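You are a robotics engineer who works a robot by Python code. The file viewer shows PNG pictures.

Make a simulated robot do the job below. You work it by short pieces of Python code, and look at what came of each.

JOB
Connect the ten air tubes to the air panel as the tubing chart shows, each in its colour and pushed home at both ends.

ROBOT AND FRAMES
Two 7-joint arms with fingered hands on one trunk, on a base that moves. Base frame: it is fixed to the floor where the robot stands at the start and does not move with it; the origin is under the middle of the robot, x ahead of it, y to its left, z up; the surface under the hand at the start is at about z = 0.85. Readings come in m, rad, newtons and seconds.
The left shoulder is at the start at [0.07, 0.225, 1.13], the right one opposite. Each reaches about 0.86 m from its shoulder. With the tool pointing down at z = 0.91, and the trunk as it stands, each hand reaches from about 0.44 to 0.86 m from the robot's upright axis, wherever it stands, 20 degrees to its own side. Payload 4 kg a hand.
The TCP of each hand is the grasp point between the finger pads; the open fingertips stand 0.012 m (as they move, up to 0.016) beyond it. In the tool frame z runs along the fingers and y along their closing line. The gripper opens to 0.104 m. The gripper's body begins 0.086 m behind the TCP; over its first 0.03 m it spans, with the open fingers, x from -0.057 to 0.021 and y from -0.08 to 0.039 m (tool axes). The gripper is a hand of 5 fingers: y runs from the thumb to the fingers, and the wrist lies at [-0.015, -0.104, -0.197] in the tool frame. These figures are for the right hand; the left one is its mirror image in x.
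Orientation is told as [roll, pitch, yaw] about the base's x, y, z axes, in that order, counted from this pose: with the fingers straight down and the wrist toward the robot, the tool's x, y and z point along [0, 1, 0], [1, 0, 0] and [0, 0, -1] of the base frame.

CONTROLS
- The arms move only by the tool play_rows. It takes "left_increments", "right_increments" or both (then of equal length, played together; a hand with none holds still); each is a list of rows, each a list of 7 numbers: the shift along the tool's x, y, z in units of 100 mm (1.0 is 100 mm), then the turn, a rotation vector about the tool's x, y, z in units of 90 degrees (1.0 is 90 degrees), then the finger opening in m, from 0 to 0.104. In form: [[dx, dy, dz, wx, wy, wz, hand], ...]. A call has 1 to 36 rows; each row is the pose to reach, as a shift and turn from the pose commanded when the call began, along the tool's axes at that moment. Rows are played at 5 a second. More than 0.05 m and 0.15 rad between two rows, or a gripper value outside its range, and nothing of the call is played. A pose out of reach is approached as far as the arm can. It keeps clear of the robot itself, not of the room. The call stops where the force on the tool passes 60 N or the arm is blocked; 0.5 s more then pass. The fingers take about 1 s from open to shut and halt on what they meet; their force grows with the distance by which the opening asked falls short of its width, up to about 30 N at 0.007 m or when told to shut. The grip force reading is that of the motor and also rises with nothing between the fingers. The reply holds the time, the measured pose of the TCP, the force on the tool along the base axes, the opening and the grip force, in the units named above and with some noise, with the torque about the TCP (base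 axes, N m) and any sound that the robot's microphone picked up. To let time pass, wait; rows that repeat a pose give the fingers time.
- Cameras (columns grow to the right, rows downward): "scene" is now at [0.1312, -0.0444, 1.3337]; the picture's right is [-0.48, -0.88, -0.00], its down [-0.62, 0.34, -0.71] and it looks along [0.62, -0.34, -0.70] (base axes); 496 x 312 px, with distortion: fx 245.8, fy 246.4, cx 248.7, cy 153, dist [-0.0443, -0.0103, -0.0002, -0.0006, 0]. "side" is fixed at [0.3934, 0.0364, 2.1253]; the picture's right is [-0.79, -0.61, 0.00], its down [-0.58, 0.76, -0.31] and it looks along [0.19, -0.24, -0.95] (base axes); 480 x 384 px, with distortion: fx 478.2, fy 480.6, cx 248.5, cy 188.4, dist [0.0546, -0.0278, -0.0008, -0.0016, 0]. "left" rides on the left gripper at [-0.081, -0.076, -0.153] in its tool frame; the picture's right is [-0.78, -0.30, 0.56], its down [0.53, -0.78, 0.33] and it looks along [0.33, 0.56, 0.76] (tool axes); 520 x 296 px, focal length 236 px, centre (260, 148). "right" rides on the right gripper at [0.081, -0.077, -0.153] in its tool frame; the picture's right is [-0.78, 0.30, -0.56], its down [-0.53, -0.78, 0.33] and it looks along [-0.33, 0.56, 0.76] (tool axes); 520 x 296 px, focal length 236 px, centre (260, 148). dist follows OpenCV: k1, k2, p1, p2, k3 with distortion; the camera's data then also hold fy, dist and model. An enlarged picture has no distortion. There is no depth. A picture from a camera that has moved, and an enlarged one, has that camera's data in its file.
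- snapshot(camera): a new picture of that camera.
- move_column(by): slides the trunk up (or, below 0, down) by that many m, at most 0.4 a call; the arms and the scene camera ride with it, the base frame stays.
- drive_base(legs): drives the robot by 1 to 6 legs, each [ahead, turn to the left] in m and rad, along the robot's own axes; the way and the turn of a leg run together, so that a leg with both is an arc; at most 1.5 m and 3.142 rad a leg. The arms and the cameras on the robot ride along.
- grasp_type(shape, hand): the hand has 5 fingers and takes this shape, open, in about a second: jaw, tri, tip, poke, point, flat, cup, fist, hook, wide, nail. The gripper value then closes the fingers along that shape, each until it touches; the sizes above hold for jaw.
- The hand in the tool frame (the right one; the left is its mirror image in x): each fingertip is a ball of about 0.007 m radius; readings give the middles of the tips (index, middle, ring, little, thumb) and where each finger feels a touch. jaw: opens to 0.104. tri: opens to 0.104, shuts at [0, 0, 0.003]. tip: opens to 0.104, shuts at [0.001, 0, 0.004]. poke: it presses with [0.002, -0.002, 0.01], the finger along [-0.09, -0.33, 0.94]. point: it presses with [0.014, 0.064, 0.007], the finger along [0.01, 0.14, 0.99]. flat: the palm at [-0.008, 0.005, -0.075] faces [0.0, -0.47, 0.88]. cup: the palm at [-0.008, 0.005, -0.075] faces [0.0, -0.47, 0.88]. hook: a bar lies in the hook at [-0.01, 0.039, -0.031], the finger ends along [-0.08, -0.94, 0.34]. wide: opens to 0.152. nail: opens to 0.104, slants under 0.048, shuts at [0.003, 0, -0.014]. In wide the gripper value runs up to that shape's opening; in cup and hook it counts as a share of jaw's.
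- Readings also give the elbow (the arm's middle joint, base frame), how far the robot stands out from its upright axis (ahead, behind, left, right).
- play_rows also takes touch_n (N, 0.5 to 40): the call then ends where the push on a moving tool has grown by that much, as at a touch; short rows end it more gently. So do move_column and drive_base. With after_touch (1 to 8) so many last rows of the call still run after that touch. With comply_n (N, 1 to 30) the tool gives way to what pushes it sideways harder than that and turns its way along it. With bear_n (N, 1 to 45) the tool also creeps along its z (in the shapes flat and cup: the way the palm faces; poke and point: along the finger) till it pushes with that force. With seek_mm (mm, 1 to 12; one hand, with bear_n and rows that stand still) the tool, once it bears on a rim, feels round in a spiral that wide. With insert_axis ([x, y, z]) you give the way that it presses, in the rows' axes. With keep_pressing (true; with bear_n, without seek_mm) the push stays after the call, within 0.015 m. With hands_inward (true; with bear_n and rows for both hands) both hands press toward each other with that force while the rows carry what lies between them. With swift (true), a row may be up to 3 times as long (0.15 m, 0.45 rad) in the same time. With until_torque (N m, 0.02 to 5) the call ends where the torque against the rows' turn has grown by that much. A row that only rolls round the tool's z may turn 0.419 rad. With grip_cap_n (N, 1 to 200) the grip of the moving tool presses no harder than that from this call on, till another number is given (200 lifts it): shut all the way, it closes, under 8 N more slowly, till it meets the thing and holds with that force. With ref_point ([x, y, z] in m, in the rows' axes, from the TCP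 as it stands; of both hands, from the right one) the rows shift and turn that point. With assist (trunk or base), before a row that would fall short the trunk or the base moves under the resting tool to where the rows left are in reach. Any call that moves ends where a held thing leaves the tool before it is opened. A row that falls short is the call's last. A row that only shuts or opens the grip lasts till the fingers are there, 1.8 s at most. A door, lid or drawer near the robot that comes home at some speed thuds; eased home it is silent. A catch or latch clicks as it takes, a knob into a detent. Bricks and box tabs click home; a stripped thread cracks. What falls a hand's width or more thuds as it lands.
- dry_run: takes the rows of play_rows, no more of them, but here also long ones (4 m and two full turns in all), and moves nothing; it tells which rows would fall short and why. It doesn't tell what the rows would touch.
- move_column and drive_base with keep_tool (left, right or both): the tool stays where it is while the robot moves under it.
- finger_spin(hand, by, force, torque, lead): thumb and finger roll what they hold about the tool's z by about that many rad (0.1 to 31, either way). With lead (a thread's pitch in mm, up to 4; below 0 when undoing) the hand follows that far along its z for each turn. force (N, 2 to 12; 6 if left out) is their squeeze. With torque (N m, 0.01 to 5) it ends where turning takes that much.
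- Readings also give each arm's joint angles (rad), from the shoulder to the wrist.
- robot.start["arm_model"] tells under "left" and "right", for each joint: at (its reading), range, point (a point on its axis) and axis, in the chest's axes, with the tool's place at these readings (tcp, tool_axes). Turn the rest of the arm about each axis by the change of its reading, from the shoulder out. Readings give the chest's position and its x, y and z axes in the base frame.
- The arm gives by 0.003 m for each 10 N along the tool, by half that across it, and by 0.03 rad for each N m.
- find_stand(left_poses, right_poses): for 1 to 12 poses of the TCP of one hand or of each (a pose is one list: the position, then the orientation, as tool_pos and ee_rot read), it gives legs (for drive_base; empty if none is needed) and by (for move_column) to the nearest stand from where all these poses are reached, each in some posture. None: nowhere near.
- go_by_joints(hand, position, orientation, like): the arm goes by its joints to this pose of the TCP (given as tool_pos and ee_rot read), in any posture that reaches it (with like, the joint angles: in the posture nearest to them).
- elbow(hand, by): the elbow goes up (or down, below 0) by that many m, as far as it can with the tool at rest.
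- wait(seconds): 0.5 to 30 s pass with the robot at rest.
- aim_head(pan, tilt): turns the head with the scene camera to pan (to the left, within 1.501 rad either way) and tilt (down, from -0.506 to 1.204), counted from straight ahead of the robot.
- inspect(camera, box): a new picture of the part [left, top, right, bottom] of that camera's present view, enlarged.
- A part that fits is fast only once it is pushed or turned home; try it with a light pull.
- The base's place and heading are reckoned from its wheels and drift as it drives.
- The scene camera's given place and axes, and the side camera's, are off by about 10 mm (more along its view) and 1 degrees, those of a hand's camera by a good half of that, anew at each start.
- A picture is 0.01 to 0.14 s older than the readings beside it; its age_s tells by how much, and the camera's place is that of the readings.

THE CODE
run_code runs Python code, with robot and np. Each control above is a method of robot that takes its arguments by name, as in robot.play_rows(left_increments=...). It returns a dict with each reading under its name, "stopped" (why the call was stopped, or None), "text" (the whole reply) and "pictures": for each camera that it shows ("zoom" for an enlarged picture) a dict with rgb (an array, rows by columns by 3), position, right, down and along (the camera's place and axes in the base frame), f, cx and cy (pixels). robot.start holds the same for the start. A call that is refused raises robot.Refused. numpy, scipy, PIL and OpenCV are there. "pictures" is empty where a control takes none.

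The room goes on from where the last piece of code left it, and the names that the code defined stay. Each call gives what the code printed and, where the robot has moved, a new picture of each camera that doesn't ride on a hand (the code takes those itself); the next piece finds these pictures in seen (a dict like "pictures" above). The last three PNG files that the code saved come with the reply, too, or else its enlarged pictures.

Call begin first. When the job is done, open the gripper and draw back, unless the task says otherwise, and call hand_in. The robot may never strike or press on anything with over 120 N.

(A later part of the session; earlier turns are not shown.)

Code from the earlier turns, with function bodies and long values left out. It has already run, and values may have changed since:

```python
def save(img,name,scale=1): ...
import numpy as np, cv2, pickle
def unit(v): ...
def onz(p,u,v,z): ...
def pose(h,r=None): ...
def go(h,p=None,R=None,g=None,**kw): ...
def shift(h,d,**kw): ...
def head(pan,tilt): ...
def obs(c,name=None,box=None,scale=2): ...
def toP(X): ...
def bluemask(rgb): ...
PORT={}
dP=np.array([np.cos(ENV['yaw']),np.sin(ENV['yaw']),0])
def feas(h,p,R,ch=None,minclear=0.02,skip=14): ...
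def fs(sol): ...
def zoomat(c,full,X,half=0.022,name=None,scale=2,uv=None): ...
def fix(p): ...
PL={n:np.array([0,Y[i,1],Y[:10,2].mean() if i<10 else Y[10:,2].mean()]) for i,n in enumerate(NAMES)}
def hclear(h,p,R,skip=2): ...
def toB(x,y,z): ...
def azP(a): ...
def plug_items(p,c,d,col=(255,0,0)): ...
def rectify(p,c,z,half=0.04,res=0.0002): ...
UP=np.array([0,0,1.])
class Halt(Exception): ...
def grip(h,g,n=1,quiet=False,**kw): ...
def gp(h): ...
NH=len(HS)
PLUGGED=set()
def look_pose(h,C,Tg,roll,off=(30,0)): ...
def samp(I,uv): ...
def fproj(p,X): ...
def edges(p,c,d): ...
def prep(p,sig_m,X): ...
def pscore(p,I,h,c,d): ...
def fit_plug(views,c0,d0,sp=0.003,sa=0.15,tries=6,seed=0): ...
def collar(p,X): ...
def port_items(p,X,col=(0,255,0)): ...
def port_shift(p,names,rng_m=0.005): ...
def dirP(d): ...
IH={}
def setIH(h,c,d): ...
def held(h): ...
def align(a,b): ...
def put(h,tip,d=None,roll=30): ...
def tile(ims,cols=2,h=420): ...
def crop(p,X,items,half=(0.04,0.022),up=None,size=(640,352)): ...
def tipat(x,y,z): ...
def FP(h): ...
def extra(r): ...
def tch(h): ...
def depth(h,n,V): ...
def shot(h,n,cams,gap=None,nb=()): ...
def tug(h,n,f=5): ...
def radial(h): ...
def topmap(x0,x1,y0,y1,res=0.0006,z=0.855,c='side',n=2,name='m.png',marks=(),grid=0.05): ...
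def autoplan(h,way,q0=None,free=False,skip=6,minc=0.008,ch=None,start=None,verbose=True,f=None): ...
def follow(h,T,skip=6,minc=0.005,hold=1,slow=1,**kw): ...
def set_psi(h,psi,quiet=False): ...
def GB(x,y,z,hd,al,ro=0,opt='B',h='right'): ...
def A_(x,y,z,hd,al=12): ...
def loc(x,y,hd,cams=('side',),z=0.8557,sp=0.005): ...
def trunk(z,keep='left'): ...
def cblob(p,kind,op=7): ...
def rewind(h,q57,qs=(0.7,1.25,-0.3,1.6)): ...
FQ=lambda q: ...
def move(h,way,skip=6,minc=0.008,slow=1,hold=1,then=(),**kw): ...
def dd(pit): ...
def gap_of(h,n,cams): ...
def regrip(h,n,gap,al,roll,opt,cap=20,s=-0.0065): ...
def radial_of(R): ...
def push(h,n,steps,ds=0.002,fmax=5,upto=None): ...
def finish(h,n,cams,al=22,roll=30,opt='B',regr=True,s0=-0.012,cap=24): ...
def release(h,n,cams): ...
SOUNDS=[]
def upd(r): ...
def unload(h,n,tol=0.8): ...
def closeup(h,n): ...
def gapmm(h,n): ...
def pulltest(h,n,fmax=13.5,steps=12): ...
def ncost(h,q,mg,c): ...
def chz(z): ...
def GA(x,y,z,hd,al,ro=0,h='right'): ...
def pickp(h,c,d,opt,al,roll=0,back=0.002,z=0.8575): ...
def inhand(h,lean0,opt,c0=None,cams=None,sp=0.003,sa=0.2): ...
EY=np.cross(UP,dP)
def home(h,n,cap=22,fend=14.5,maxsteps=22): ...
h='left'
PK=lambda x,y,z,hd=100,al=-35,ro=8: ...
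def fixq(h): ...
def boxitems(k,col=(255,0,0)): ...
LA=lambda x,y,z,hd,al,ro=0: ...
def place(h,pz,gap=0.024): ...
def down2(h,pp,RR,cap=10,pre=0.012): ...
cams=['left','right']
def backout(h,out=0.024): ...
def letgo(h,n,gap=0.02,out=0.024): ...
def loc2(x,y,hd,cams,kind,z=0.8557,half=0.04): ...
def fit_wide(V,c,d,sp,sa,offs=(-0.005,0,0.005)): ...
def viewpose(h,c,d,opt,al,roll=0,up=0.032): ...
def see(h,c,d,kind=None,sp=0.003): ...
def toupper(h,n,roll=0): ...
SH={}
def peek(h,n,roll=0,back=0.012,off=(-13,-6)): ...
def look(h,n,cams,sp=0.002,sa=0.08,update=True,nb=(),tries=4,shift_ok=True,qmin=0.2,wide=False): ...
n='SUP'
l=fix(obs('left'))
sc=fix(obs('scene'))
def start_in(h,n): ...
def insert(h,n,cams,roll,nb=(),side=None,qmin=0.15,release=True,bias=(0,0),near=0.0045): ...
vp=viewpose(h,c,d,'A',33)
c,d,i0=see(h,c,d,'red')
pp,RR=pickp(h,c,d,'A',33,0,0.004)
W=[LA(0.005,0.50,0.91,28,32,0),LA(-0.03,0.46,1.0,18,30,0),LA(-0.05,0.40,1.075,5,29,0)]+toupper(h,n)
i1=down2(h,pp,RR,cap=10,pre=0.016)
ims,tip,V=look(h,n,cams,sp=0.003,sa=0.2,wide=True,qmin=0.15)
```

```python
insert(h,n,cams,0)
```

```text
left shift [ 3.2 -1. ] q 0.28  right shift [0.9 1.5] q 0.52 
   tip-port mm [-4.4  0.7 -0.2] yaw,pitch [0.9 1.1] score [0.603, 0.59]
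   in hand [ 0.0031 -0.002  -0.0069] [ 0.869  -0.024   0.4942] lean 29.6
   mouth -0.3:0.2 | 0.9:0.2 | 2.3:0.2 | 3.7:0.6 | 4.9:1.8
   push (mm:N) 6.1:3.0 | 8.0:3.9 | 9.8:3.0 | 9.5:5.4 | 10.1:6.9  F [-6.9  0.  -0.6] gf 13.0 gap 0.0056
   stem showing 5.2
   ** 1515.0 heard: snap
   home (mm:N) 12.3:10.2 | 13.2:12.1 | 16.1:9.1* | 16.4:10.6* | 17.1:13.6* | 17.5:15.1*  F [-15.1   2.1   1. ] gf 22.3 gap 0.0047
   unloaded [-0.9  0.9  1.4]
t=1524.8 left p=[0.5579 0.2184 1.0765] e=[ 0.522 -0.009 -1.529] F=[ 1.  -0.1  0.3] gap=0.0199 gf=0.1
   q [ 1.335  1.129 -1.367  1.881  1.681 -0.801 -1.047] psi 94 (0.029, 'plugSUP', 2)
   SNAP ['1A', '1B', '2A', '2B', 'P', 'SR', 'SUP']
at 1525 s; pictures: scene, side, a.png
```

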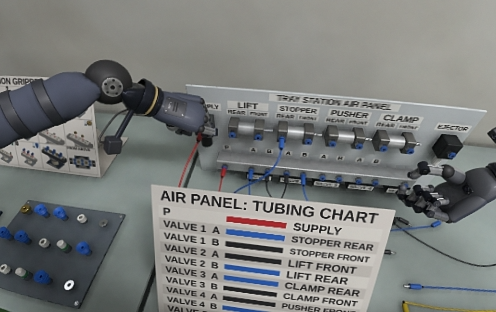

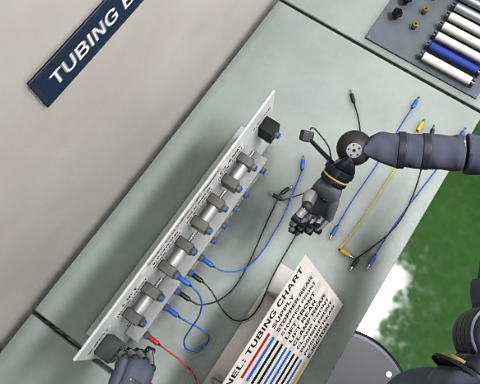

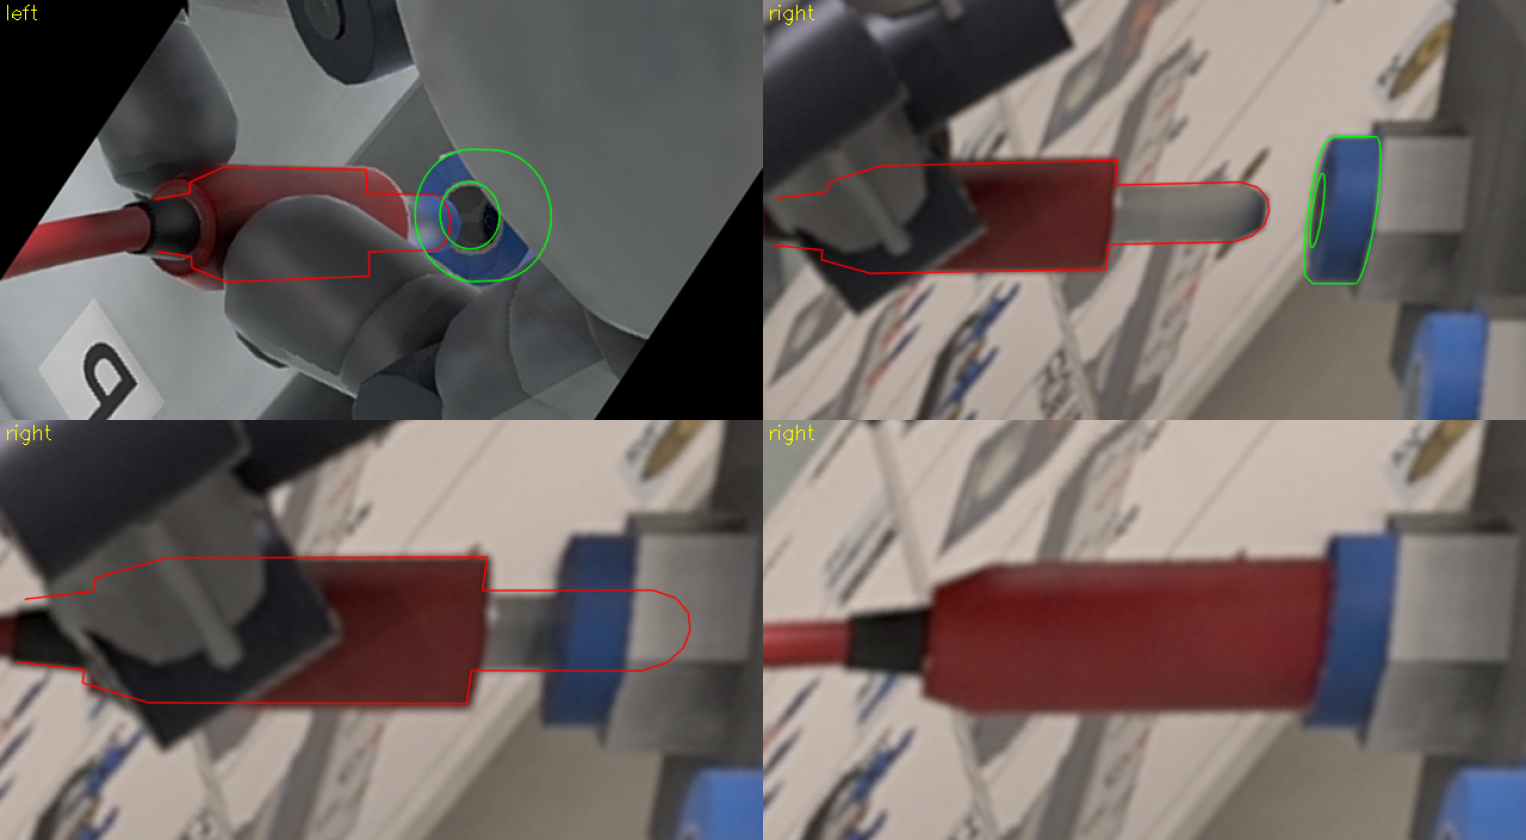

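```python
OBS_L=look_pose('left',toB(-0.075,0.57,1.19),PORT['SR']-dP*0.01,-5)[:2]
print(toP(OBS_L[0]),hclear('left',*OBS_L,0),fs(feas('left',*OBS_L,None,0.02,NH)))
move('left',[LA(-0.055,0.33,1.14,0,25,0),LA(-0.08,0.42,1.20,40,10,10)],skip=2,minc=0.003)
trunk(1.38,'both'); fixq('right'); fixq('left')
move('left',[OBS_L],skip=0)
h='right'; cams=['right','left']
move('right',[GA(-0.12,-0.35,1.22,-120,0,30),GA(-0.05,-0.55,1.28,-90,20,10)],skip=0)
head(-0.3,0.9)
topmap(-0.3,0.1,-0.55,0.4,res=0.0006,c='side',n=2,name='m.png')
save(fix(obs('left'))['rgb'],'a.png',2)
```

```text
[[-0.1606  0.3966  1.1261]] (0.082, 'chart', 0) N[ -45, 135]#9 P[ -30, 135]#11
   plan 11 rows cost 2.0 min margin 0.30 min arm clear 0.144 psi [94, 97, 97, 105, 105, 105, 105, 105, 105, 105, 105] 
     q0 [ 1.34  1.13 -1.37  1.88  1.68 -0.8  -1.05] q1 [ 0.96  1.42 -0.64  1.98  1.7  -1.07 -0.34]
t=1527.6 left p=[0.5005 0.3382 1.1879] e=[ 0.172 -0.174 -0.807] F=[0.  1.1 0.5] gap=0.0199 gf=0.0
   q [ 1.52  1.48 -1.26  1.97  1.77 -0.99 -0.36] psi 99 (0.127, 'plate', 2)
   trunk 1.3774 None (0.127, 'plate', 2) (0.051, 'chart', 12)
   plan 28 rows cost 5.3 min margin 0.30 min arm clear 0.161 psi [89, 90, 90, 90, 90, 90, 90, 90, 90, 90, 90, 90, 90, 90] 
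     q0 [ 1.4   1.5  -1.44  2.    1.68 -0.72 -0.42] q1 [-0.08  1.33 -0.19  1.71  2.32 -1.23  1.61]
t=1539.6 left p=[0.4162 0.305  1.1252] e=[ 2.266  1.467 -2.315] F=[-0.1  0.4 -0.9] gap=0.0199 gf=0.1
   q [ 0.13  1.44 -0.51  1.71  2.45 -1.14  1.51] psi 81 (0.082, 'chart', 0)
   plan 31 rows cost 6.3 min margin 0.25 min arm clear 0.207 psi [75, 82, 82, 97, 97, 97, 105, 105, 105, 112, 112] 
     q0 [ 1.35  1.21 -1.79  1.7   2.56 -0.96  1.53] q1 [ 1.04  1.31 -0.67  1.29  1.17 -1.03 -0.26]
t=1556.3 right p=[ 0.5938 -0.6379  1.2678] e=[-0.345 -0.181  0.064] F=[-0.1 -0.1 -0.2] gap=0.0198 gf=0.0
   q [ 0.88  1.23 -0.39  1.29  1.06 -1.11 -0.3 ] psi 122 (0.229, 'plate', 2)
at 1558 s; pictures: scene, side, m.png, a.png
```

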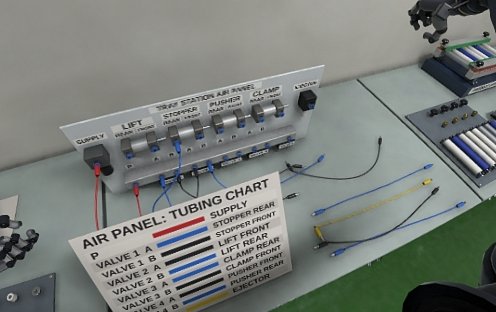

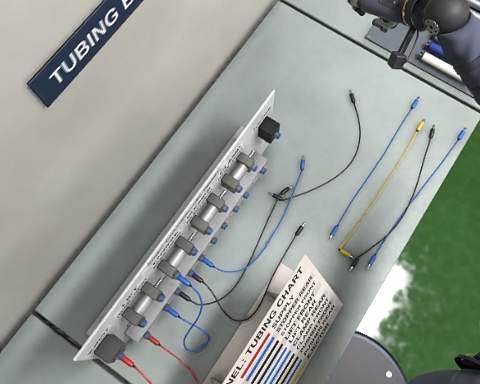

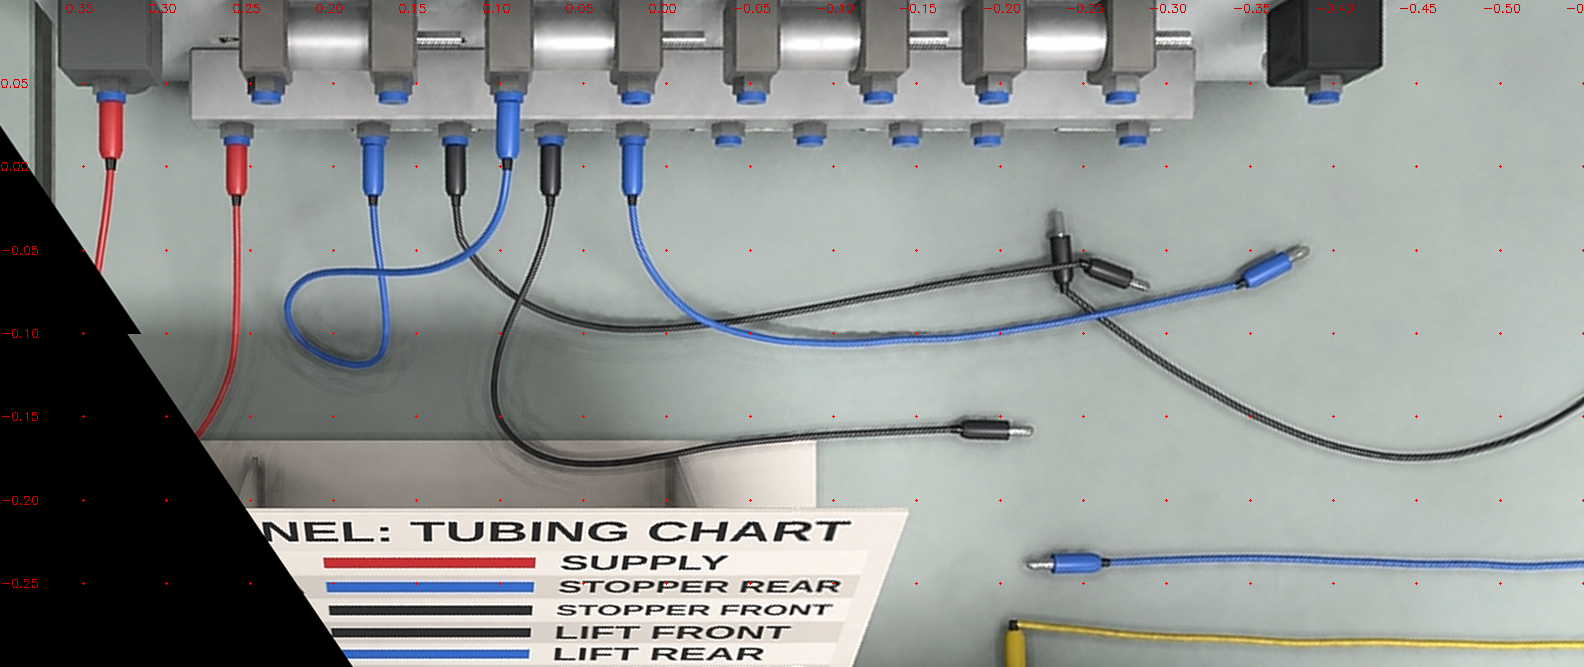

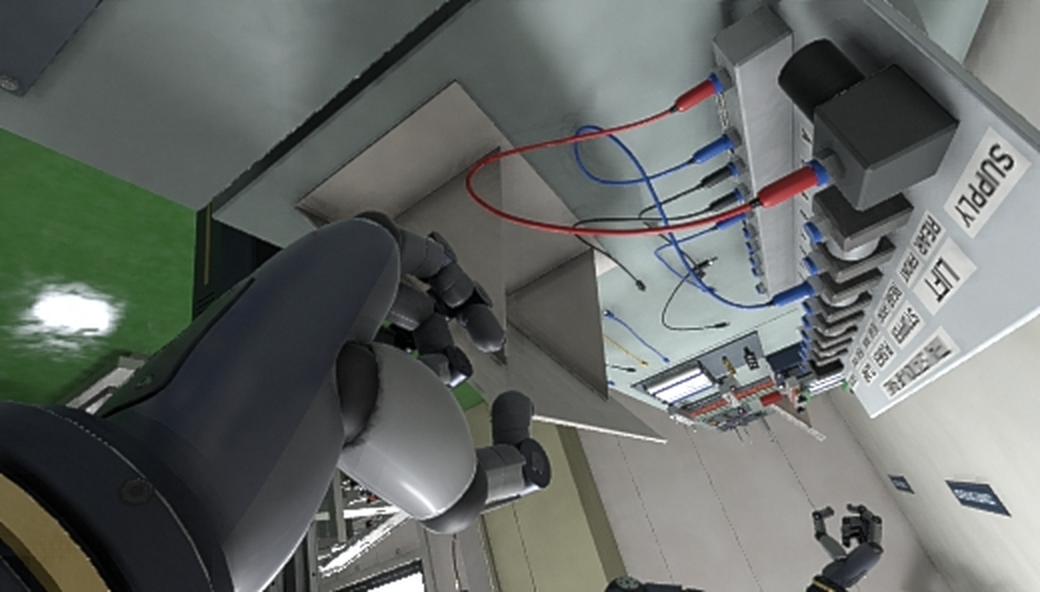

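```python
c,d,i0=loc(-0.158,-0.191,-90,cams=('side',))
pp,RR=pickp(h,c,d,'A',-6,0,0.004)
DEST=pickp(h,toB(-0.150,-0.235,0),azP(-48),'A',-3,0,0.004)
P2=pickp(h,toB(-0.150,-0.235,0),azP(-55),'A',33,0,0.005)
print(hclear(h,pp,RR,4),hclear(h,*P2,4),fs(feas(h,*P2,None,0.02,NH)))
grip(h,0.024,n=1,quiet=True)
move(h,[(pp+UP*0.12-EY*0.08,RR),(pp+UP*0.02,RR)],skip=2,minc=0.001,then=[(pp,RR),(DEST[0]+UP*0.012,DEST[1])])
i1=down2(h,pp,RR,cap=8)
move(h,[(DEST[0]+UP*0.012,DEST[1])],skip=2,slow=2,minc=0.001)
place(h,(DEST[0]-UP*0.005,DEST[1]))
move(h,[(DEST[0]+UP*0.06-EY*0.07,DEST[1])],skip=2,minc=0.001)
c,d,i2=loc(-0.150,-0.235,-55,cams=('side',))
save(tile(i0+i1[1:]+i2),'a.png')
```

```text
plug at [-0.1549 -0.1864  0.8557] heading -91.1 score 0.71
(0.014, 'chart', 22) (0.018, 'table', 4) N[  45, 150]#8 P[  45,  60]#2 
   plan 29 rows cost 4.4 min margin 0.30 min arm clear 0.104 psi [121, 112, 105, 105, 97, 90, 90, 90, 90, 90, 90, 90, 90, 82, 82] 
     q0 [ 0.88  1.23 -0.39  1.29  1.07 -1.11 -0.3 ] q1 [ 0.55  1.03 -1.19  1.41  1.76 -0.48 -0.86]
t=1565.1 right p=[ 0.4622 -0.2724  0.8636] e=[0.105 0.003 0.051] F=[ 0.3 -1.4 -0.5] gap=0.0235 gf=0.2
   q [ 0.28  0.97 -0.96  1.75  0.32 -0.67  1.02] psi 97 (0.008, 'chart', 22)
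t=1569.0 right p=[ 0.4621 -0.2734  0.8433] e=[ 0.103 -0.002  0.047] F=[ 0.4 -0.9  1.5] gap=0.0235 gf=0.0
   right_touch: [[0.002, 0.0182, -0.0074], -, -, -, -]
   stopped in row 10 (right hand): the force on the tool changed by as much as was asked; the commanded pose now lies on the row's line, as far along as the tool got
   off the wanted place mm (panel) [-0.1 -0.1  0.1]
t=1574.2 right p=[ 0.4613 -0.2743  0.8523] e=[ 0.103 -0.001  0.044] F=[ 0.2  0.2 -0.4] gap=0.0063 gf=7.6
   right_touch: [[0.0042, 0.0045, -0.0148], -, -, -, [0.0028, -0.0069, -0.0153]]
   plan 8 rows cost 1.7 min margin 0.30 min arm clear 0.104 psi [97, 97, 97, 90, 82, 82, 82, 82] 
     q0 [ 0.26  0.94 -0.94  1.72  0.29 -0.65  1.03] q1 [ 0.55  1.04 -1.18  1.42  1.75 -0.48 -0.85]
t=1578.7 right p=[ 0.4674 -0.3221  0.8554] e=[ 0.049 -0.004  0.806] F=[-0.2 -0.1 -0.2] gap=0.0062 gf=8.6
   right_touch: [[0.0032, 0.0036, -0.0143], -, -, -, [0.0029, -0.007, -0.0157]]
   q [ 0.65  1.06 -1.34  1.42  1.85 -0.42 -0.89] psi 77 (0.015, 'table', 2)
t=1580.5 right p=[ 0.4701 -0.3215  0.8425] e=[ 0.051 -0.002  0.804] F=[0.1 0.  0.8] gap=0.0062 gf=7.9
   right_touch: [[0.0042, 0.0055, -0.0135], -, -, -, [0.0027, -0.0067, -0.015]]
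   stopped in row 6 (right hand): the force on the tool changed by as much as was asked; the commanded pose now lies on the row's line, as far along as the tool got
   grip point [-0.1518 -0.232   0.8567]
   plan 4 rows cost 0.2 min margin 0.30 min arm clear 0.180 psi [77, 75, 75, 75] 
     q0 [ 0.65  1.06 -1.34  1.43  1.83 -0.43 -0.87] q1 [ 0.7   1.19 -1.29  1.39  2.07 -0.57 -1.1 ]
t=1585.0 right p=[ 0.4747 -0.3907  0.9014] e=[0.056 0.002 0.797] F=[ 0.6  0.2 -0.5] gap=0.0252 gf=0.1
   q [ 0.63  1.17 -1.2   1.39  2.01 -0.6  -1.07] psi 78 (0.062, 'table', 2)
   plug at [-0.1461 -0.239   0.8557] heading -60.2 score 0.76
at 1585 s; pictures: scene, side, a.png
```

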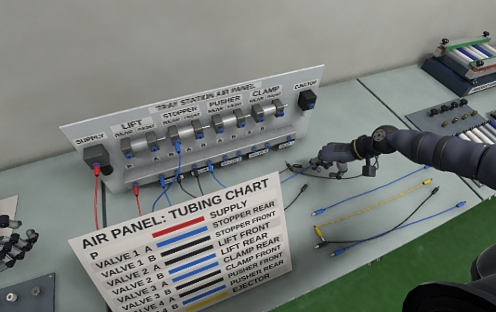

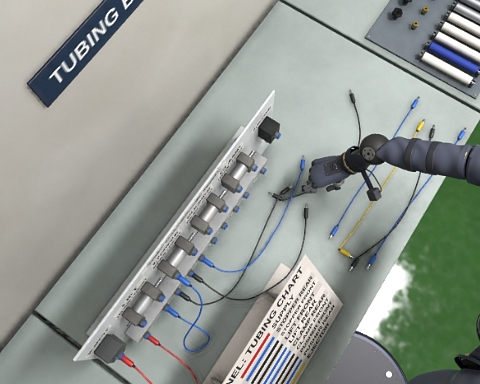

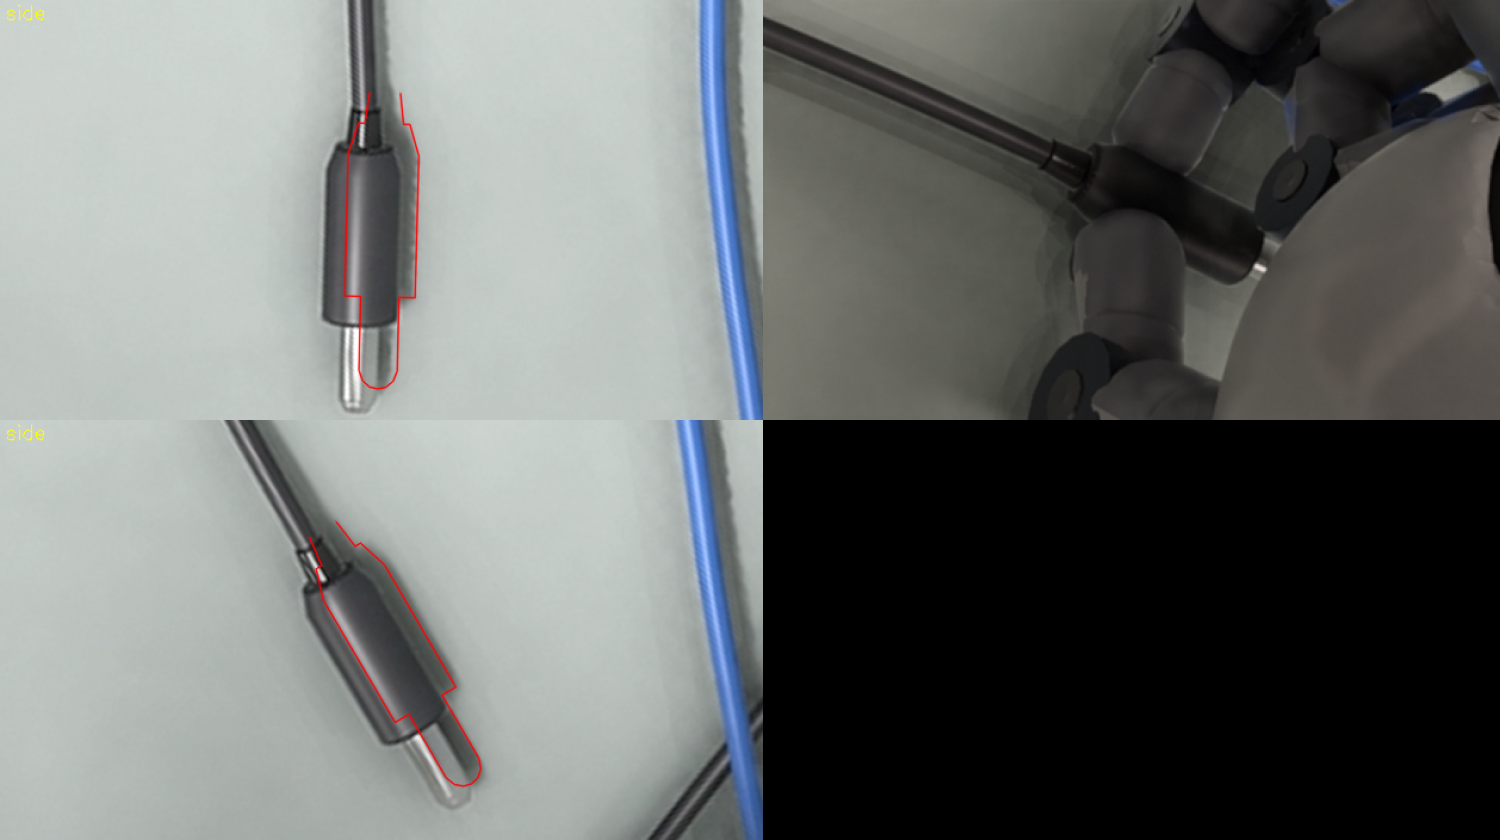

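```python
def loc3(x,y,hd,kind,cam='side',z=0.8557,show=True):
    X0=toB(x,y,z); p=fix(zoomat(cam,fix(obs(cam)),X0,0.04)); im,G=rectify(p,X0,z,half=0.035); a=im.astype(np.float32); g=a.mean(2); bg=np.median(g)
    if kind=='black': m=(g<0.6*bg)&(a.max(2)-a.min(2)<30)
    elif kind=='blue': m=bluemask(im)>0.3
    elif kind=='red': m=(a[...,0]-a[...,1])>45
    else: m=(0.5*(a[...,0]+a[...,1])-a[...,2])>50
    E=lambda k:cv2.getStructuringElement(cv2.MORPH_ELLIPSE,(k,k))
    m=cv2.morphologyEx(cv2.morphologyEx(m.astype(np.uint8),cv2.MORPH_CLOSE,E(13)),cv2.MORPH_OPEN,E(41))
    k,lab,st,ce=cv2.connectedComponentsWithStats(m)
    if k<2: save(im,'a.png'); raise Halt('no sleeve found')
    i=min(range(1,k),key=lambda i:np.linalg.norm(ce[i]-m.shape[0]/2)); P=G[lab==i]; c=P.mean(0)
    w,v=np.linalg.eigh(np.cov((P-c)[:,:2].T)); d=np.r_[v[:,1],0]; d*=np.sign(d@azP(hd)); c=c-d*0.0005
    print('   sleeve at',toP(c)[0],'heading',dirP(d)[0],'size',(np.sqrt(12*w)*1000).round(1))
    return c,d,[crop(p,c,plug_items(p,c,d),half=(0.06,0.04))]
c,d,i0=loc3(-0.149,-0.242,-60,'black')
n='LF'
pp,RR=pickp(h,c,d,'A',34,0,0.007)
IH[h]=(np.array([-0.001,-0.001,-0.0085]),unit([-0.87,0,0.49]))
W=[GA(-0.13,-0.235,0.91,-50,33,0),GA(-0.08,-0.22,1.02,-20,30,-3),GA(-0.055,-0.16,1.11,-5,29,-6),GA(-0.05,0.08,1.115,0,29,-8),put(h,PORT[n]-dP*0.014+UP*0.025-EY*0.005,dP,-8),put(h,PORT[n]-dP*0.010,dP,-8)]
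print([hclear(h,*w,2) for w in W])
T=autoplan(h,[(pp+UP*0.03,RR),(pp,RR)]+W+[put(h,PORT[n]+dP*0.016,dP,-8)],skip=2,minc=0.001,f=FQ)
save(tile(i0),'a.png')
```

```text
sleeve at [-0.1475 -0.2395  0.8557] heading -61.4 size [14.2 34.4]
[(0.055, 'table', 2), (0.043, 'uports', 14), (0.059, 'uports', 2), (0.044, 'plugSR', 2), (0.033, 'plugSR', 3), (0.017, 'plugSR', 3)]
   plan 34 rows cost 3.5 min margin 0.30 min arm clear 0.088 psi [77, 82, 82, 82, 82, 82, 82, 82, 82, 82, 82, 82] 
     q0 [ 0.63  1.17 -1.2   1.39  2.01 -0.6  -1.07] q1 [ 1.45  0.23 -1.81  1.46  1.18 -0.64 -0.41]
at 1585 s; pictures: a.png
```

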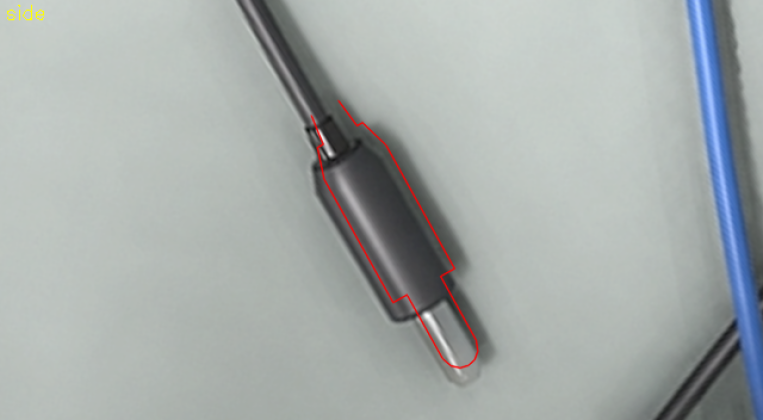

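```python
def loc3(x,y,hd,kind,cam='side',z=0.8557,show=True):
    X0=toB(x,y,z); p=fix(zoomat(cam,fix(obs(cam)),X0,0.04)); im,G=rectify(p,X0,z,half=0.035); a=cv2.GaussianBlur(im.astype(np.float32),(0,0),1.2); g=a.mean(2); bg=np.median(g)
    if kind=='black':
        hue=(0.5*(a[...,0]+a[...,2])-a[...,1])/(g+1); m=(g<0.6*bg)&(hue>np.median(hue)*0.35)&(a.max(2)-a.min(2)<30)
    elif kind=='blue': m=bluemask(im)>0.3
    elif kind=='red': m=(a[...,0]-a[...,1])>45
    else: m=(0.5*(a[...,0]+a[...,1])-a[...,2])>50
    E=lambda k:cv2.getStructuringElement(cv2.MORPH_ELLIPSE,(k,k))
    m=cv2.morphologyEx(cv2.morphologyEx(m.astype(np.uint8),cv2.MORPH_CLOSE,E(11)),cv2.MORPH_OPEN,E(41))
    k,lab,st,ce=cv2.connectedComponentsWithStats(m)
    if k<2: save(im,'a.png'); raise Halt('no sleeve found')
    i=min(range(1,k),key=lambda i:np.linalg.norm(ce[i]-m.shape[0]/2)); P=G[lab==i]; c=P.mean(0)
    w,v=np.linalg.eigh(np.cov((P-c)[:,:2].T)); d=np.r_[v[:,1],0]; d*=np.sign(d@azP(hd)); c=c-d*0.0005; sz=np.sqrt(12*w)*1000
    print('   sleeve at',toP(c)[0],'heading',dirP(d)[0],'size',sz.round(1)); ims=[crop(p,c,plug_items(p,c,d),half=(0.06,0.04))]
    if not(9.5<sz[0]<13 and 24<sz[1]<31): save(tile(ims+[im]),'a.png'); raise Halt('odd sleeve size')
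    return c,d,ims
c,d,i0=loc3(-0.149,-0.242,-60,'black')
pp,RR=pickp(h,c,d,'A',34,0,0.007)
move(h,[(pp+UP*0.02,RR)],skip=2,minc=0.001,then=[(pp,RR)]+W)
i1=down2(h,pp,RR,cap=10)
move(h,W,skip=2,slow=1.5,minc=0.002,then=[put(h,PORT[n]+dP*0.016,dP,-8)])
ims,tip,V=look(h,n,cams,sp=0.003,sa=0.2,wide=True,qmin=0.15,nb=('LR',))
save(tile(i0+i1[1:]+ims),'a.png')
```

```text
sleeve at [-0.1478 -0.243   0.8557] heading -59.9 size [ 9.6 27. ]
   plan 33 rows cost 3.4 min margin 0.30 min arm clear 0.088 psi [77, 82, 82, 82, 82, 82, 82, 82, 82, 82, 82] 
     q0 [ 0.63  1.17 -1.2   1.39  2.01 -0.6  -1.07] q1 [ 1.45  0.26 -1.83  1.57  1.08 -0.67 -0.28]
t=1588.4 right p=[ 0.4766 -0.3332  0.8699] e=[-0.59  -0.004  0.596] F=[0.4 0.5 0.2] gap=0.0252 gf=0.1
   q [ 0.34  1.01 -1.14  1.77 -0.22 -0.72  0.7 ] psi 89 (0.024, 'table', 2)
t=1592.2 right p=[ 0.4749 -0.3336  0.848 ] e=[-0.594  0.002  0.598] F=[-0.1  0.3  0.7] gap=0.0235 gf=0.1
   right_touch: [[0.0057, 0.0144, -0.0059], -, -, -, -]
   stopped in row 10 (right hand): the force on the tool changed by as much as was asked; the commanded pose now lies on the row's line, as far along as the tool got
   off the wanted place mm (panel) [-0.1  0.   0.1]
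t=1597.4 right p=[ 0.4759 -0.3333  0.8589] e=[-0.594  0.002  0.598] F=[0.2 0.  0. ] gap=0.0054 gf=4.3
   right_touch: [[0.0025, 0.0037, -0.0087], -, -, -, [0.0032, -0.0087, -0.0117]]
   plan 26 rows cost 1.9 min margin 0.30 min arm clear 0.088 psi [89, 82, 82, 82, 82, 82, 82, 82, 82, 82, 82, 82, 82] 
     q0 [ 0.33  0.99 -1.14  1.74 -0.23 -0.71  0.7 ] q1 [ 1.45  0.23 -1.81  1.46  1.18 -0.64 -0.41]
t=1605.0 right p=[0.5562 0.0761 1.0542] e=[-0.515  0.139  1.637] F=[-0.7 -0.4 -0.4] gap=0.0054 gf=4.4
   right_touch: [[0.0023, 0.0032, -0.0101], -, -, -, [0.0034, -0.0075, -0.011]]
   q [ 1.46  0.26 -1.84  1.57  1.07 -0.66 -0.27] psi 81 (0.017, 'plugSR', 3)
    right shift [-0.1 -3.3] q 0.25  left shift [ 0.  -4.8] q 0.33 
   tip-port mm [-13.3  -2.9   6.5] yaw,pitch [-2.2 11.1] score [0.496, 0.494]
   in hand [ 0.0012 -0.0022 -0.0101] [-0.9449 -0.0611  0.3215] lean 18.8
at 1605 s; pictures: scene, side, a.png
```

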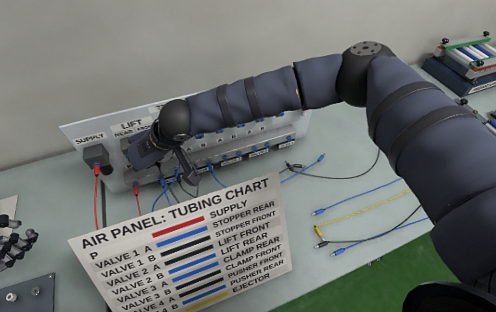

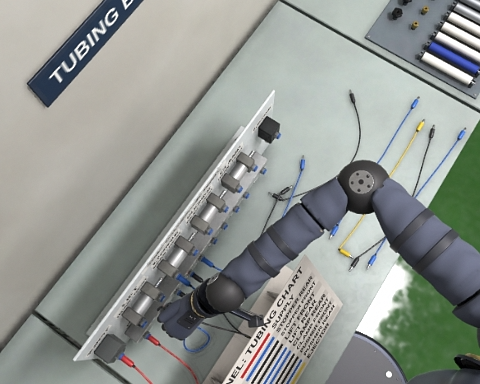

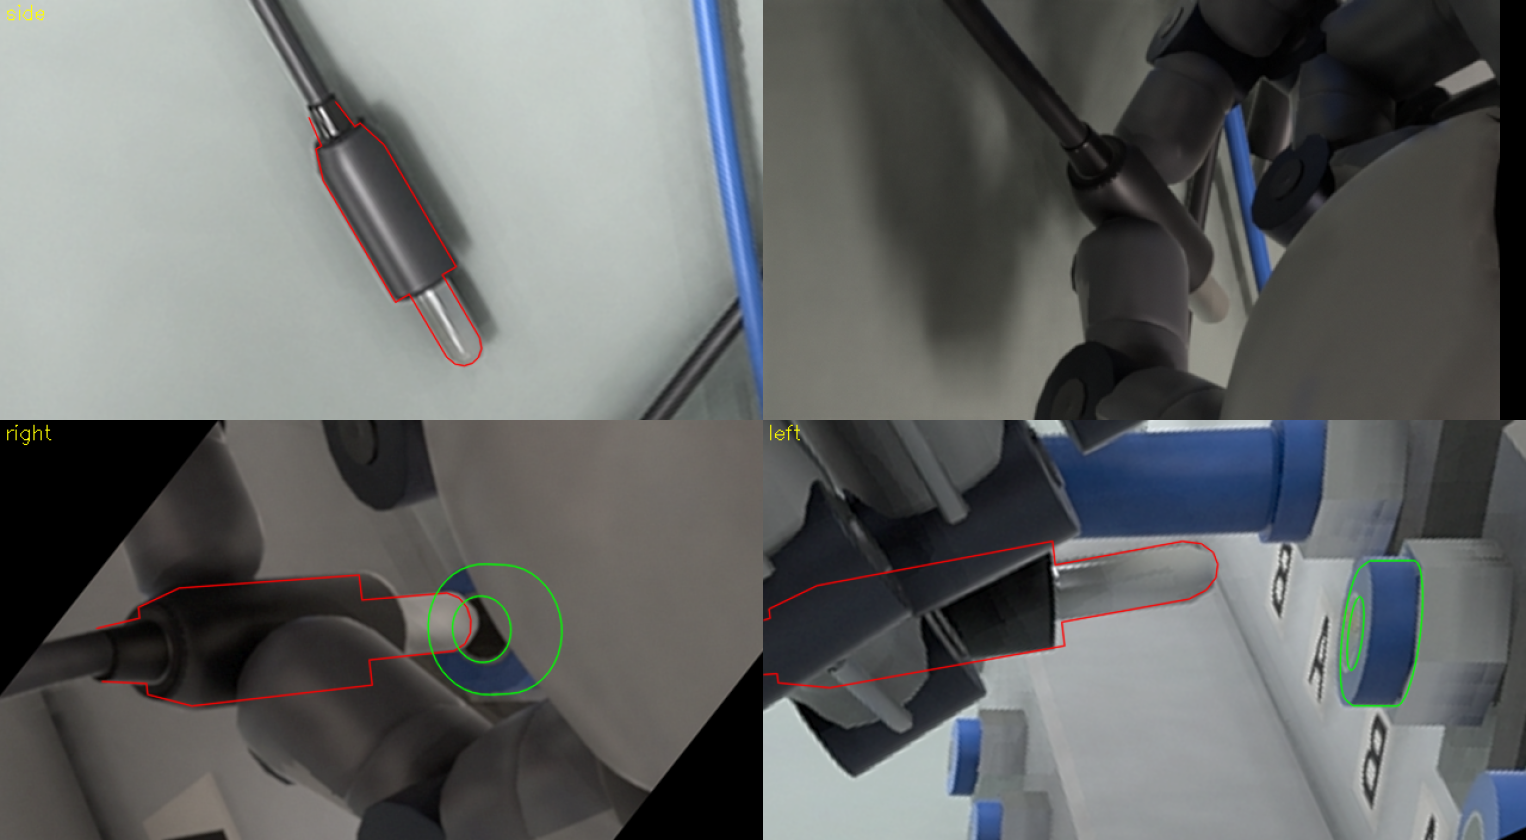

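```python
_ps=port_shift
def port_shift(p,names,rng_m=0.0075): return _ps(p,names,rng_m)
def mouth(h,n,upto=0.0028):
    out=[]
    for i in range(7):
        r=shift(h,dP*0.0015,step=0.003,hold=3,quiet=True); F=FP(h); c,d=held(h); x=(toP(c+d*0.029)[0]-PL[n])[0]; out.append('%.1f:%.1f'%(x*1000,-F[0]))
        if -F[0]>1.7 and x<0.0025: print('   mouth',' | '.join(out),F.round(1)); return False
        if -F[0]>2.5 or x>upto: break
    print('   mouth',' | '.join(out)); return True
def level(h,n):
    c,d=held(h); tip=c+d*0.029; dl=(tip-dP*0.031)-(c-d*0.002); print('   level by mm',(np.array([dl@dP,dl@EY,dl[2]])*1000).round(1))
    if np.linalg.norm(dl)<0.0008: return
    p,R=pose(h); shift(h,dl+dP*0.001,step=0.0015,hold=2,quiet=True); IH[h]=(R.T@(tip-dP*0.029-dl-p),R.T@dP)
def insert(h,n,cams,roll,nb=(),side=None,qmin=0.15,release=True,bias=(0,0),near=0.0045,lean=27):
    side=side or cams[1:2]; pit=lambda:dd(float(np.clip(lean-np.degrees(np.arcsin(IH[h][1][2])),0,9)))
    go(h,*put(h,PORT[n]-dP*near,pit(),roll),step=0.004,rstep=0.05,hold=3,quiet=True); SH.clear()
    for k in range(2):
        ims,tip,V=look(h,n,cams,sp=0.0015,sa=0.06,nb=nb,qmin=qmin)
        if np.hypot(tip[1],tip[2])<0.0018 or k==1: break
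        c,d=held(h); shift(h,PORT[n]-dP*near-(c+d*0.029),step=0.004,hold=3,quiet=True)
    if np.hypot(tip[1],tip[2])>0.003: save(tile(ims),'a.png'); raise Halt('far off')
    c,d=held(h); shift(h,PORT[n]-dP*0.002+EY*bias[0]+UP*bias[1]-(c+d*0.029),step=0.004,hold=3,quiet=True)
    if not mouth(h,n):
        i1=shot(h,n,cams); shift(h,-dP*0.004,step=0.003,hold=2,quiet=True); save(tile(ims+i1),'a.png'); raise Halt('met the collar')
    level(h,n); grip(h,0.0,n=4,grip_cap_n=13,quiet=True); s=push(h,n,5,0.002,fmax=5.5,upto=0.0115)
    g,i1=gap_of(h,n,side); print('   stem showing %.1f'%(g*1000)); c,d=held(h)
    if g>0.011 or (toP(c+d*0.029)[0]-PL[n])[0]<0.0075: save(tile(ims+shot(h,n,cams)),'a.png'); raise Halt('not in')
    s=home(h,n) or s
    if s and release: letgo(h,n)
    save(tile(ims+i1+shot(h,n,side)),'a.png'); print('   SNAP' if s else '   NO SNAP',sorted(PLUGGED)); return s
go(h,*put(h,PORT[n]-dP*0.007,dd(8),-8),step=0.004,rstep=0.05,hold=3,quiet=True)
ims,tip,V=look(h,n,cams,sp=0.002,sa=0.1,qmin=0.15,nb=('LR',)); save(tile(ims),'a.png')
```

```text
right shift [ 0.6 -3.3] q 0.22  left shift [ 0.2 -5.2] q 0.32 
   tip-port mm [-7.9  0.1  0.2] yaw,pitch [-0.   7.1] score [0.511, 0.511]
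   in hand [ 0.0008 -0.0032 -0.0115] [-0.9409 -0.0549  0.3342] lean 19.5
at 1606 s; pictures: scene, side, a.png
```

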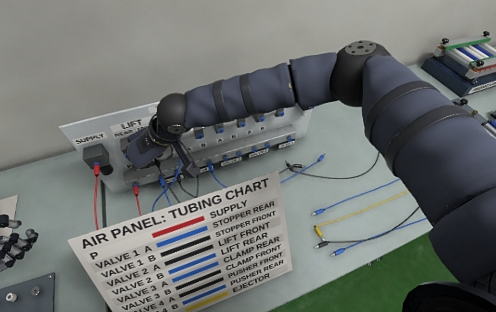

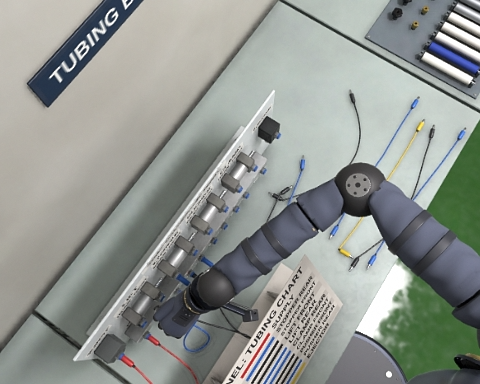

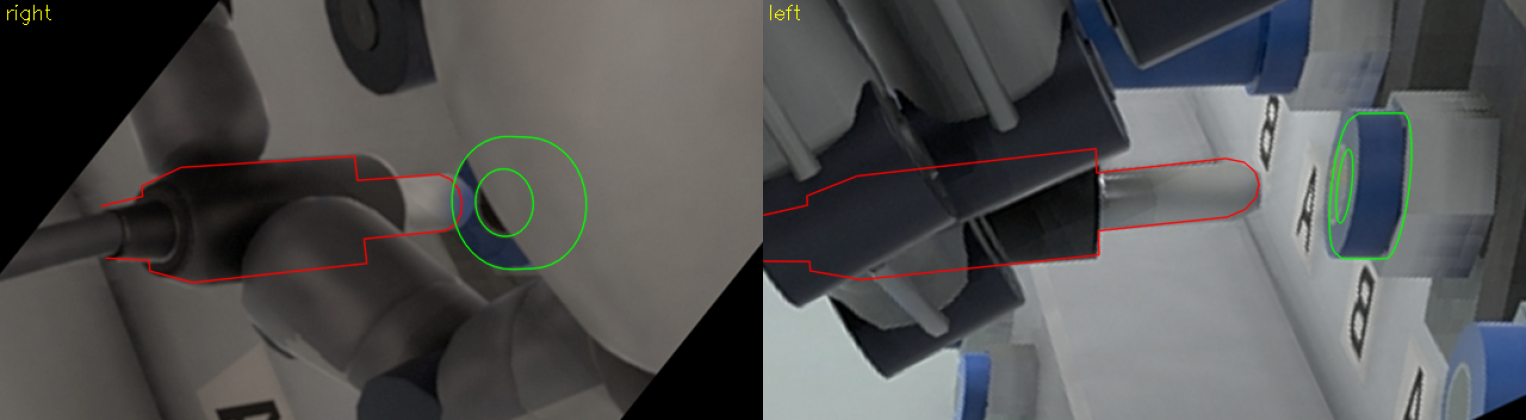

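```python
insert(h,n,cams,-8,nb=('LR',))
```

```text
right shift [-0.2 -2.9] q 0.19  left shift [ 0.3 -5.1] q 0.33 
   tip-port mm [-2.8  0.5  0.4] yaw,pitch [0.4 7.4] score [0.507, 0.507]
   in hand [ 0.0007 -0.0022 -0.0124] [-0.9413 -0.0506  0.3336] lean 19.5
   mouth -1.2:0.3 | -0.2:-0.3 | 3.1:0.1
   level by mm [-0.3  0.2  4. ]
   push (mm:N) 6.3:1.8 | 5.8:3.8 | 8.6:2.7 | 8.8:4.3 | 11.6:3.9  F [-3.9  0.3 -0.7] gf 13.4 gap 0.005
   stem showing 6.0
   ** 1623.1 heard: snap
   home (mm:N) 11.2:7.8 | 11.3:8.9 | 11.8:10.4 | 15.8:10.1 | 17.2:9.6* | 17.3:10.7* | 17.5:14.5*  F [-14.5  -0.6  -1.3] gf 21.9 gap 0.0047
   unloaded [-1.1  0.8 -1.1]
t=1633.3 right p=[0.5689 0.0821 1.0748] e=[-0.464  0.148  1.68 ] F=[-0.1  0.4  0.5] gap=0.0205 gf=0.1
   q [ 1.497  0.23  -1.815  1.478  1.312 -0.674 -0.482] psi 81 (0.028, 'plugLF', 2)
   SNAP ['1A', '1B', '2A', '2B', 'LF', 'P', 'SR', 'SUP']
at 1633 s; pictures: scene, side, a.png
```

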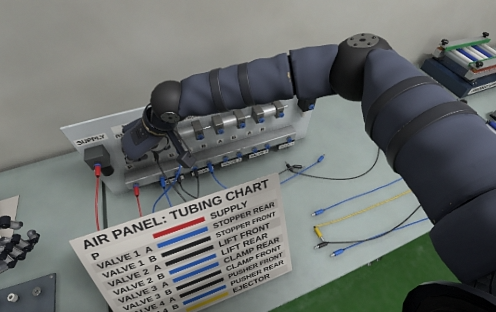

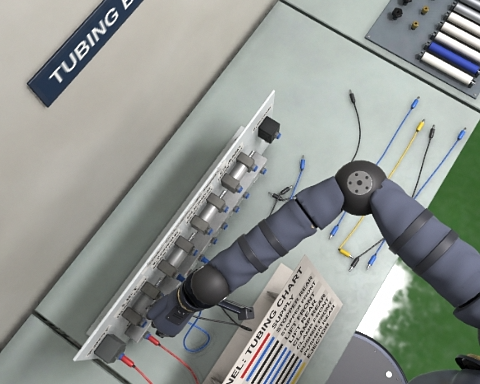

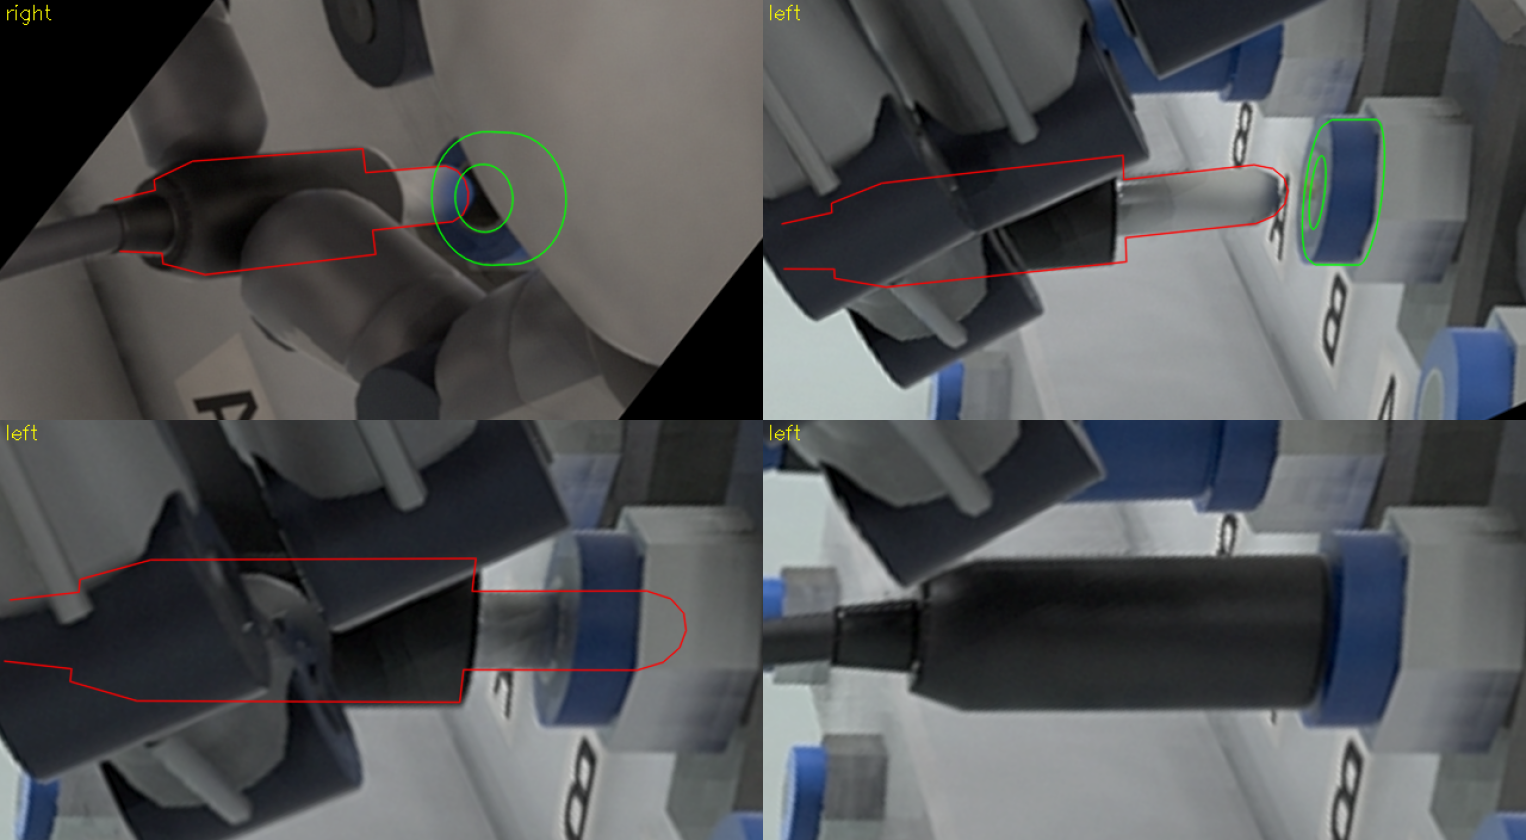

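```python
def fetch(h,c,d,n,roll,al=34,back=0.008,zc=1.115,via=None,out=True):
    """from above the upper row: pick a free end with grip A and bring it before the upper port n"""
    Y=toP(c)[0]; hd=dirP(d)[0]; pp,RR=pickp(h,c,d,'A',al,0,back); y0=toP(pose(h)[0])[0][1]; yn=PL[n][1]
    IH[h]=(np.array([-0.001,-0.0015,-0.009]),unit([-0.89,-0.02,0.45]))
    pre=[GA(-0.055,y0,1.125,0,27,-5),GA(-0.06,min(y0,-0.14),1.13,0,27,-3)] if out else []
    pre+=[(pp+UP*0.12,RR),(pp+UP*0.02,RR)]
    ym=max(Y[1]+0.05,min(-0.16,yn-0.03))
    W=via or [GA(Y[0]-0.005,Y[1]+0.008,0.91,hd*0.85,al,0),GA((Y[0]-0.075)/2,Y[1]+0.04,1.02,hd*0.35,30,-2),GA(-0.06,(Y[1]+0.04+yn)/2 if yn<-0.1 else -0.16,zc,-4,28,roll)]
    W=W+[GA(-0.052,yn-0.02,zc-0.01,0,28,roll),put(h,PORT[n]-dP*0.012+UP*0.018,dP,roll),put(h,PORT[n]-dP*0.010,dP,roll)]; end=[put(h,PORT[n]+dP*0.016,dP,roll)]
    if autoplan(h,pre+[(pp,RR)]+W+end,skip=2,minc=0.001,f=FQ) is None: raise Halt('no plan')
    grip(h,0.024,n=1,quiet=True)
    move(h,pre,skip=2,minc=0.001,then=[(pp,RR)]+W)
    i1=down2(h,pp,RR,cap=10)
    move(h,W,skip=2,slow=1.5,minc=0.002,then=end)
    return i1
c,d,i0=loc3(-0.061,-0.36,-65,'blue'); n='LR'
i1=fetch(h,c,d,n,-6)
ims,tip,V=look(h,n,cams,sp=0.003,sa=0.2,wide=True,qmin=0.15)
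save(tile(i0+i1[1:]+ims),'a.png')
```

```text
sleeve at [-0.0625 -0.3593  0.8557] heading -63.4 size [11.6 28.6]
   plan 62 rows cost 3.6 min margin 0.30 min arm clear 0.078 psi [81, 82, 82, 82, 82, 90, 82, 82, 82, 82, 82] 
     q0 [ 1.5   0.23 -1.82  1.48  1.31 -0.67 -0.48] q1 [ 1.44  0.05 -1.82  1.27  1.31 -0.62 -0.47]
   plan 61 rows cost 3.5 min margin 0.30 min arm clear 0.078 psi [81, 82, 82, 82, 82, 90, 82, 82, 82, 82, 82] 
     q0 [ 1.5   0.23 -1.82  1.48  1.31 -0.68 -0.48] q1 [ 1.44  0.09 -1.83  1.39  1.19 -0.64 -0.32]
t=1641.4 right p=[ 0.5667 -0.4436  0.8665] e=[-0.593  0.     0.532] F=[-0.2 -0.7  0.7] gap=0.0236 gf=0.1
   q [ 0.68  0.98 -1.38  1.3  -0.05 -0.39  0.74] psi 77 (0.023, 'table', 2)
t=1645.0 right p=[ 0.5677 -0.4432  0.848 ] e=[-0.593  0.     0.534] F=[-1.  -0.8 -0.8] gap=0.0235 gf=0.2
   right_touch: [[0.0065, 0.0157, -0.005], -, -, -, -]
   stopped in row 9 (right hand): the force on the tool changed by as much as was asked; the commanded pose now lies on the row's line, as far along as the tool got
   off the wanted place mm (panel) [ 0.2 -0.1  0.1]
t=1650.0 right p=[ 0.5669 -0.4444  0.8576] e=[-0.594  0.     0.533] F=[ 0.1 -0.9  0.3] gap=0.006 gf=4.8
   right_touch: [[0.0029, 0.0044, -0.0116], -, -, -, [0.0024, -0.0081, -0.012]]
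   plan 33 rows cost 2.6 min margin 0.30 min arm clear 0.079 psi [78, 82, 82, 82, 82, 82, 82, 82, 82, 82, 82] 
     q0 [ 0.66  0.96 -1.36  1.27 -0.07 -0.38  0.74] q1 [ 1.43  0.05 -1.82  1.27  1.3  -0.61 -0.47]
t=1664.7 right p=[0.5521 0.1416 1.0536] e=[-0.464  0.101  1.661] F=[-0.5 -0.3 -0.2] gap=0.0057 gf=4.1
   right_touch: [[0.0027, 0.0039, -0.0119], -, -, -, [0.004, -0.0065, -0.012]]
   q [ 1.39  0.1  -1.75  1.4   1.16 -0.7  -0.36] psi 88 (0.021, 'plugLF', 3)
    right shift [-0.7 -1.5] q 0.30  left shift [-0.1 -6.6] q 0.51 
   tip-port mm [-10.7  -0.9  -0.9] yaw,pitch [-1.4 -2.4] score [0.445, 0.44]
   in hand [ 0.0002 -0.0019 -0.0094] [-0.872  -0.0414  0.4878] lean 29.2
at 1665 s; pictures: scene, side, a.png
```

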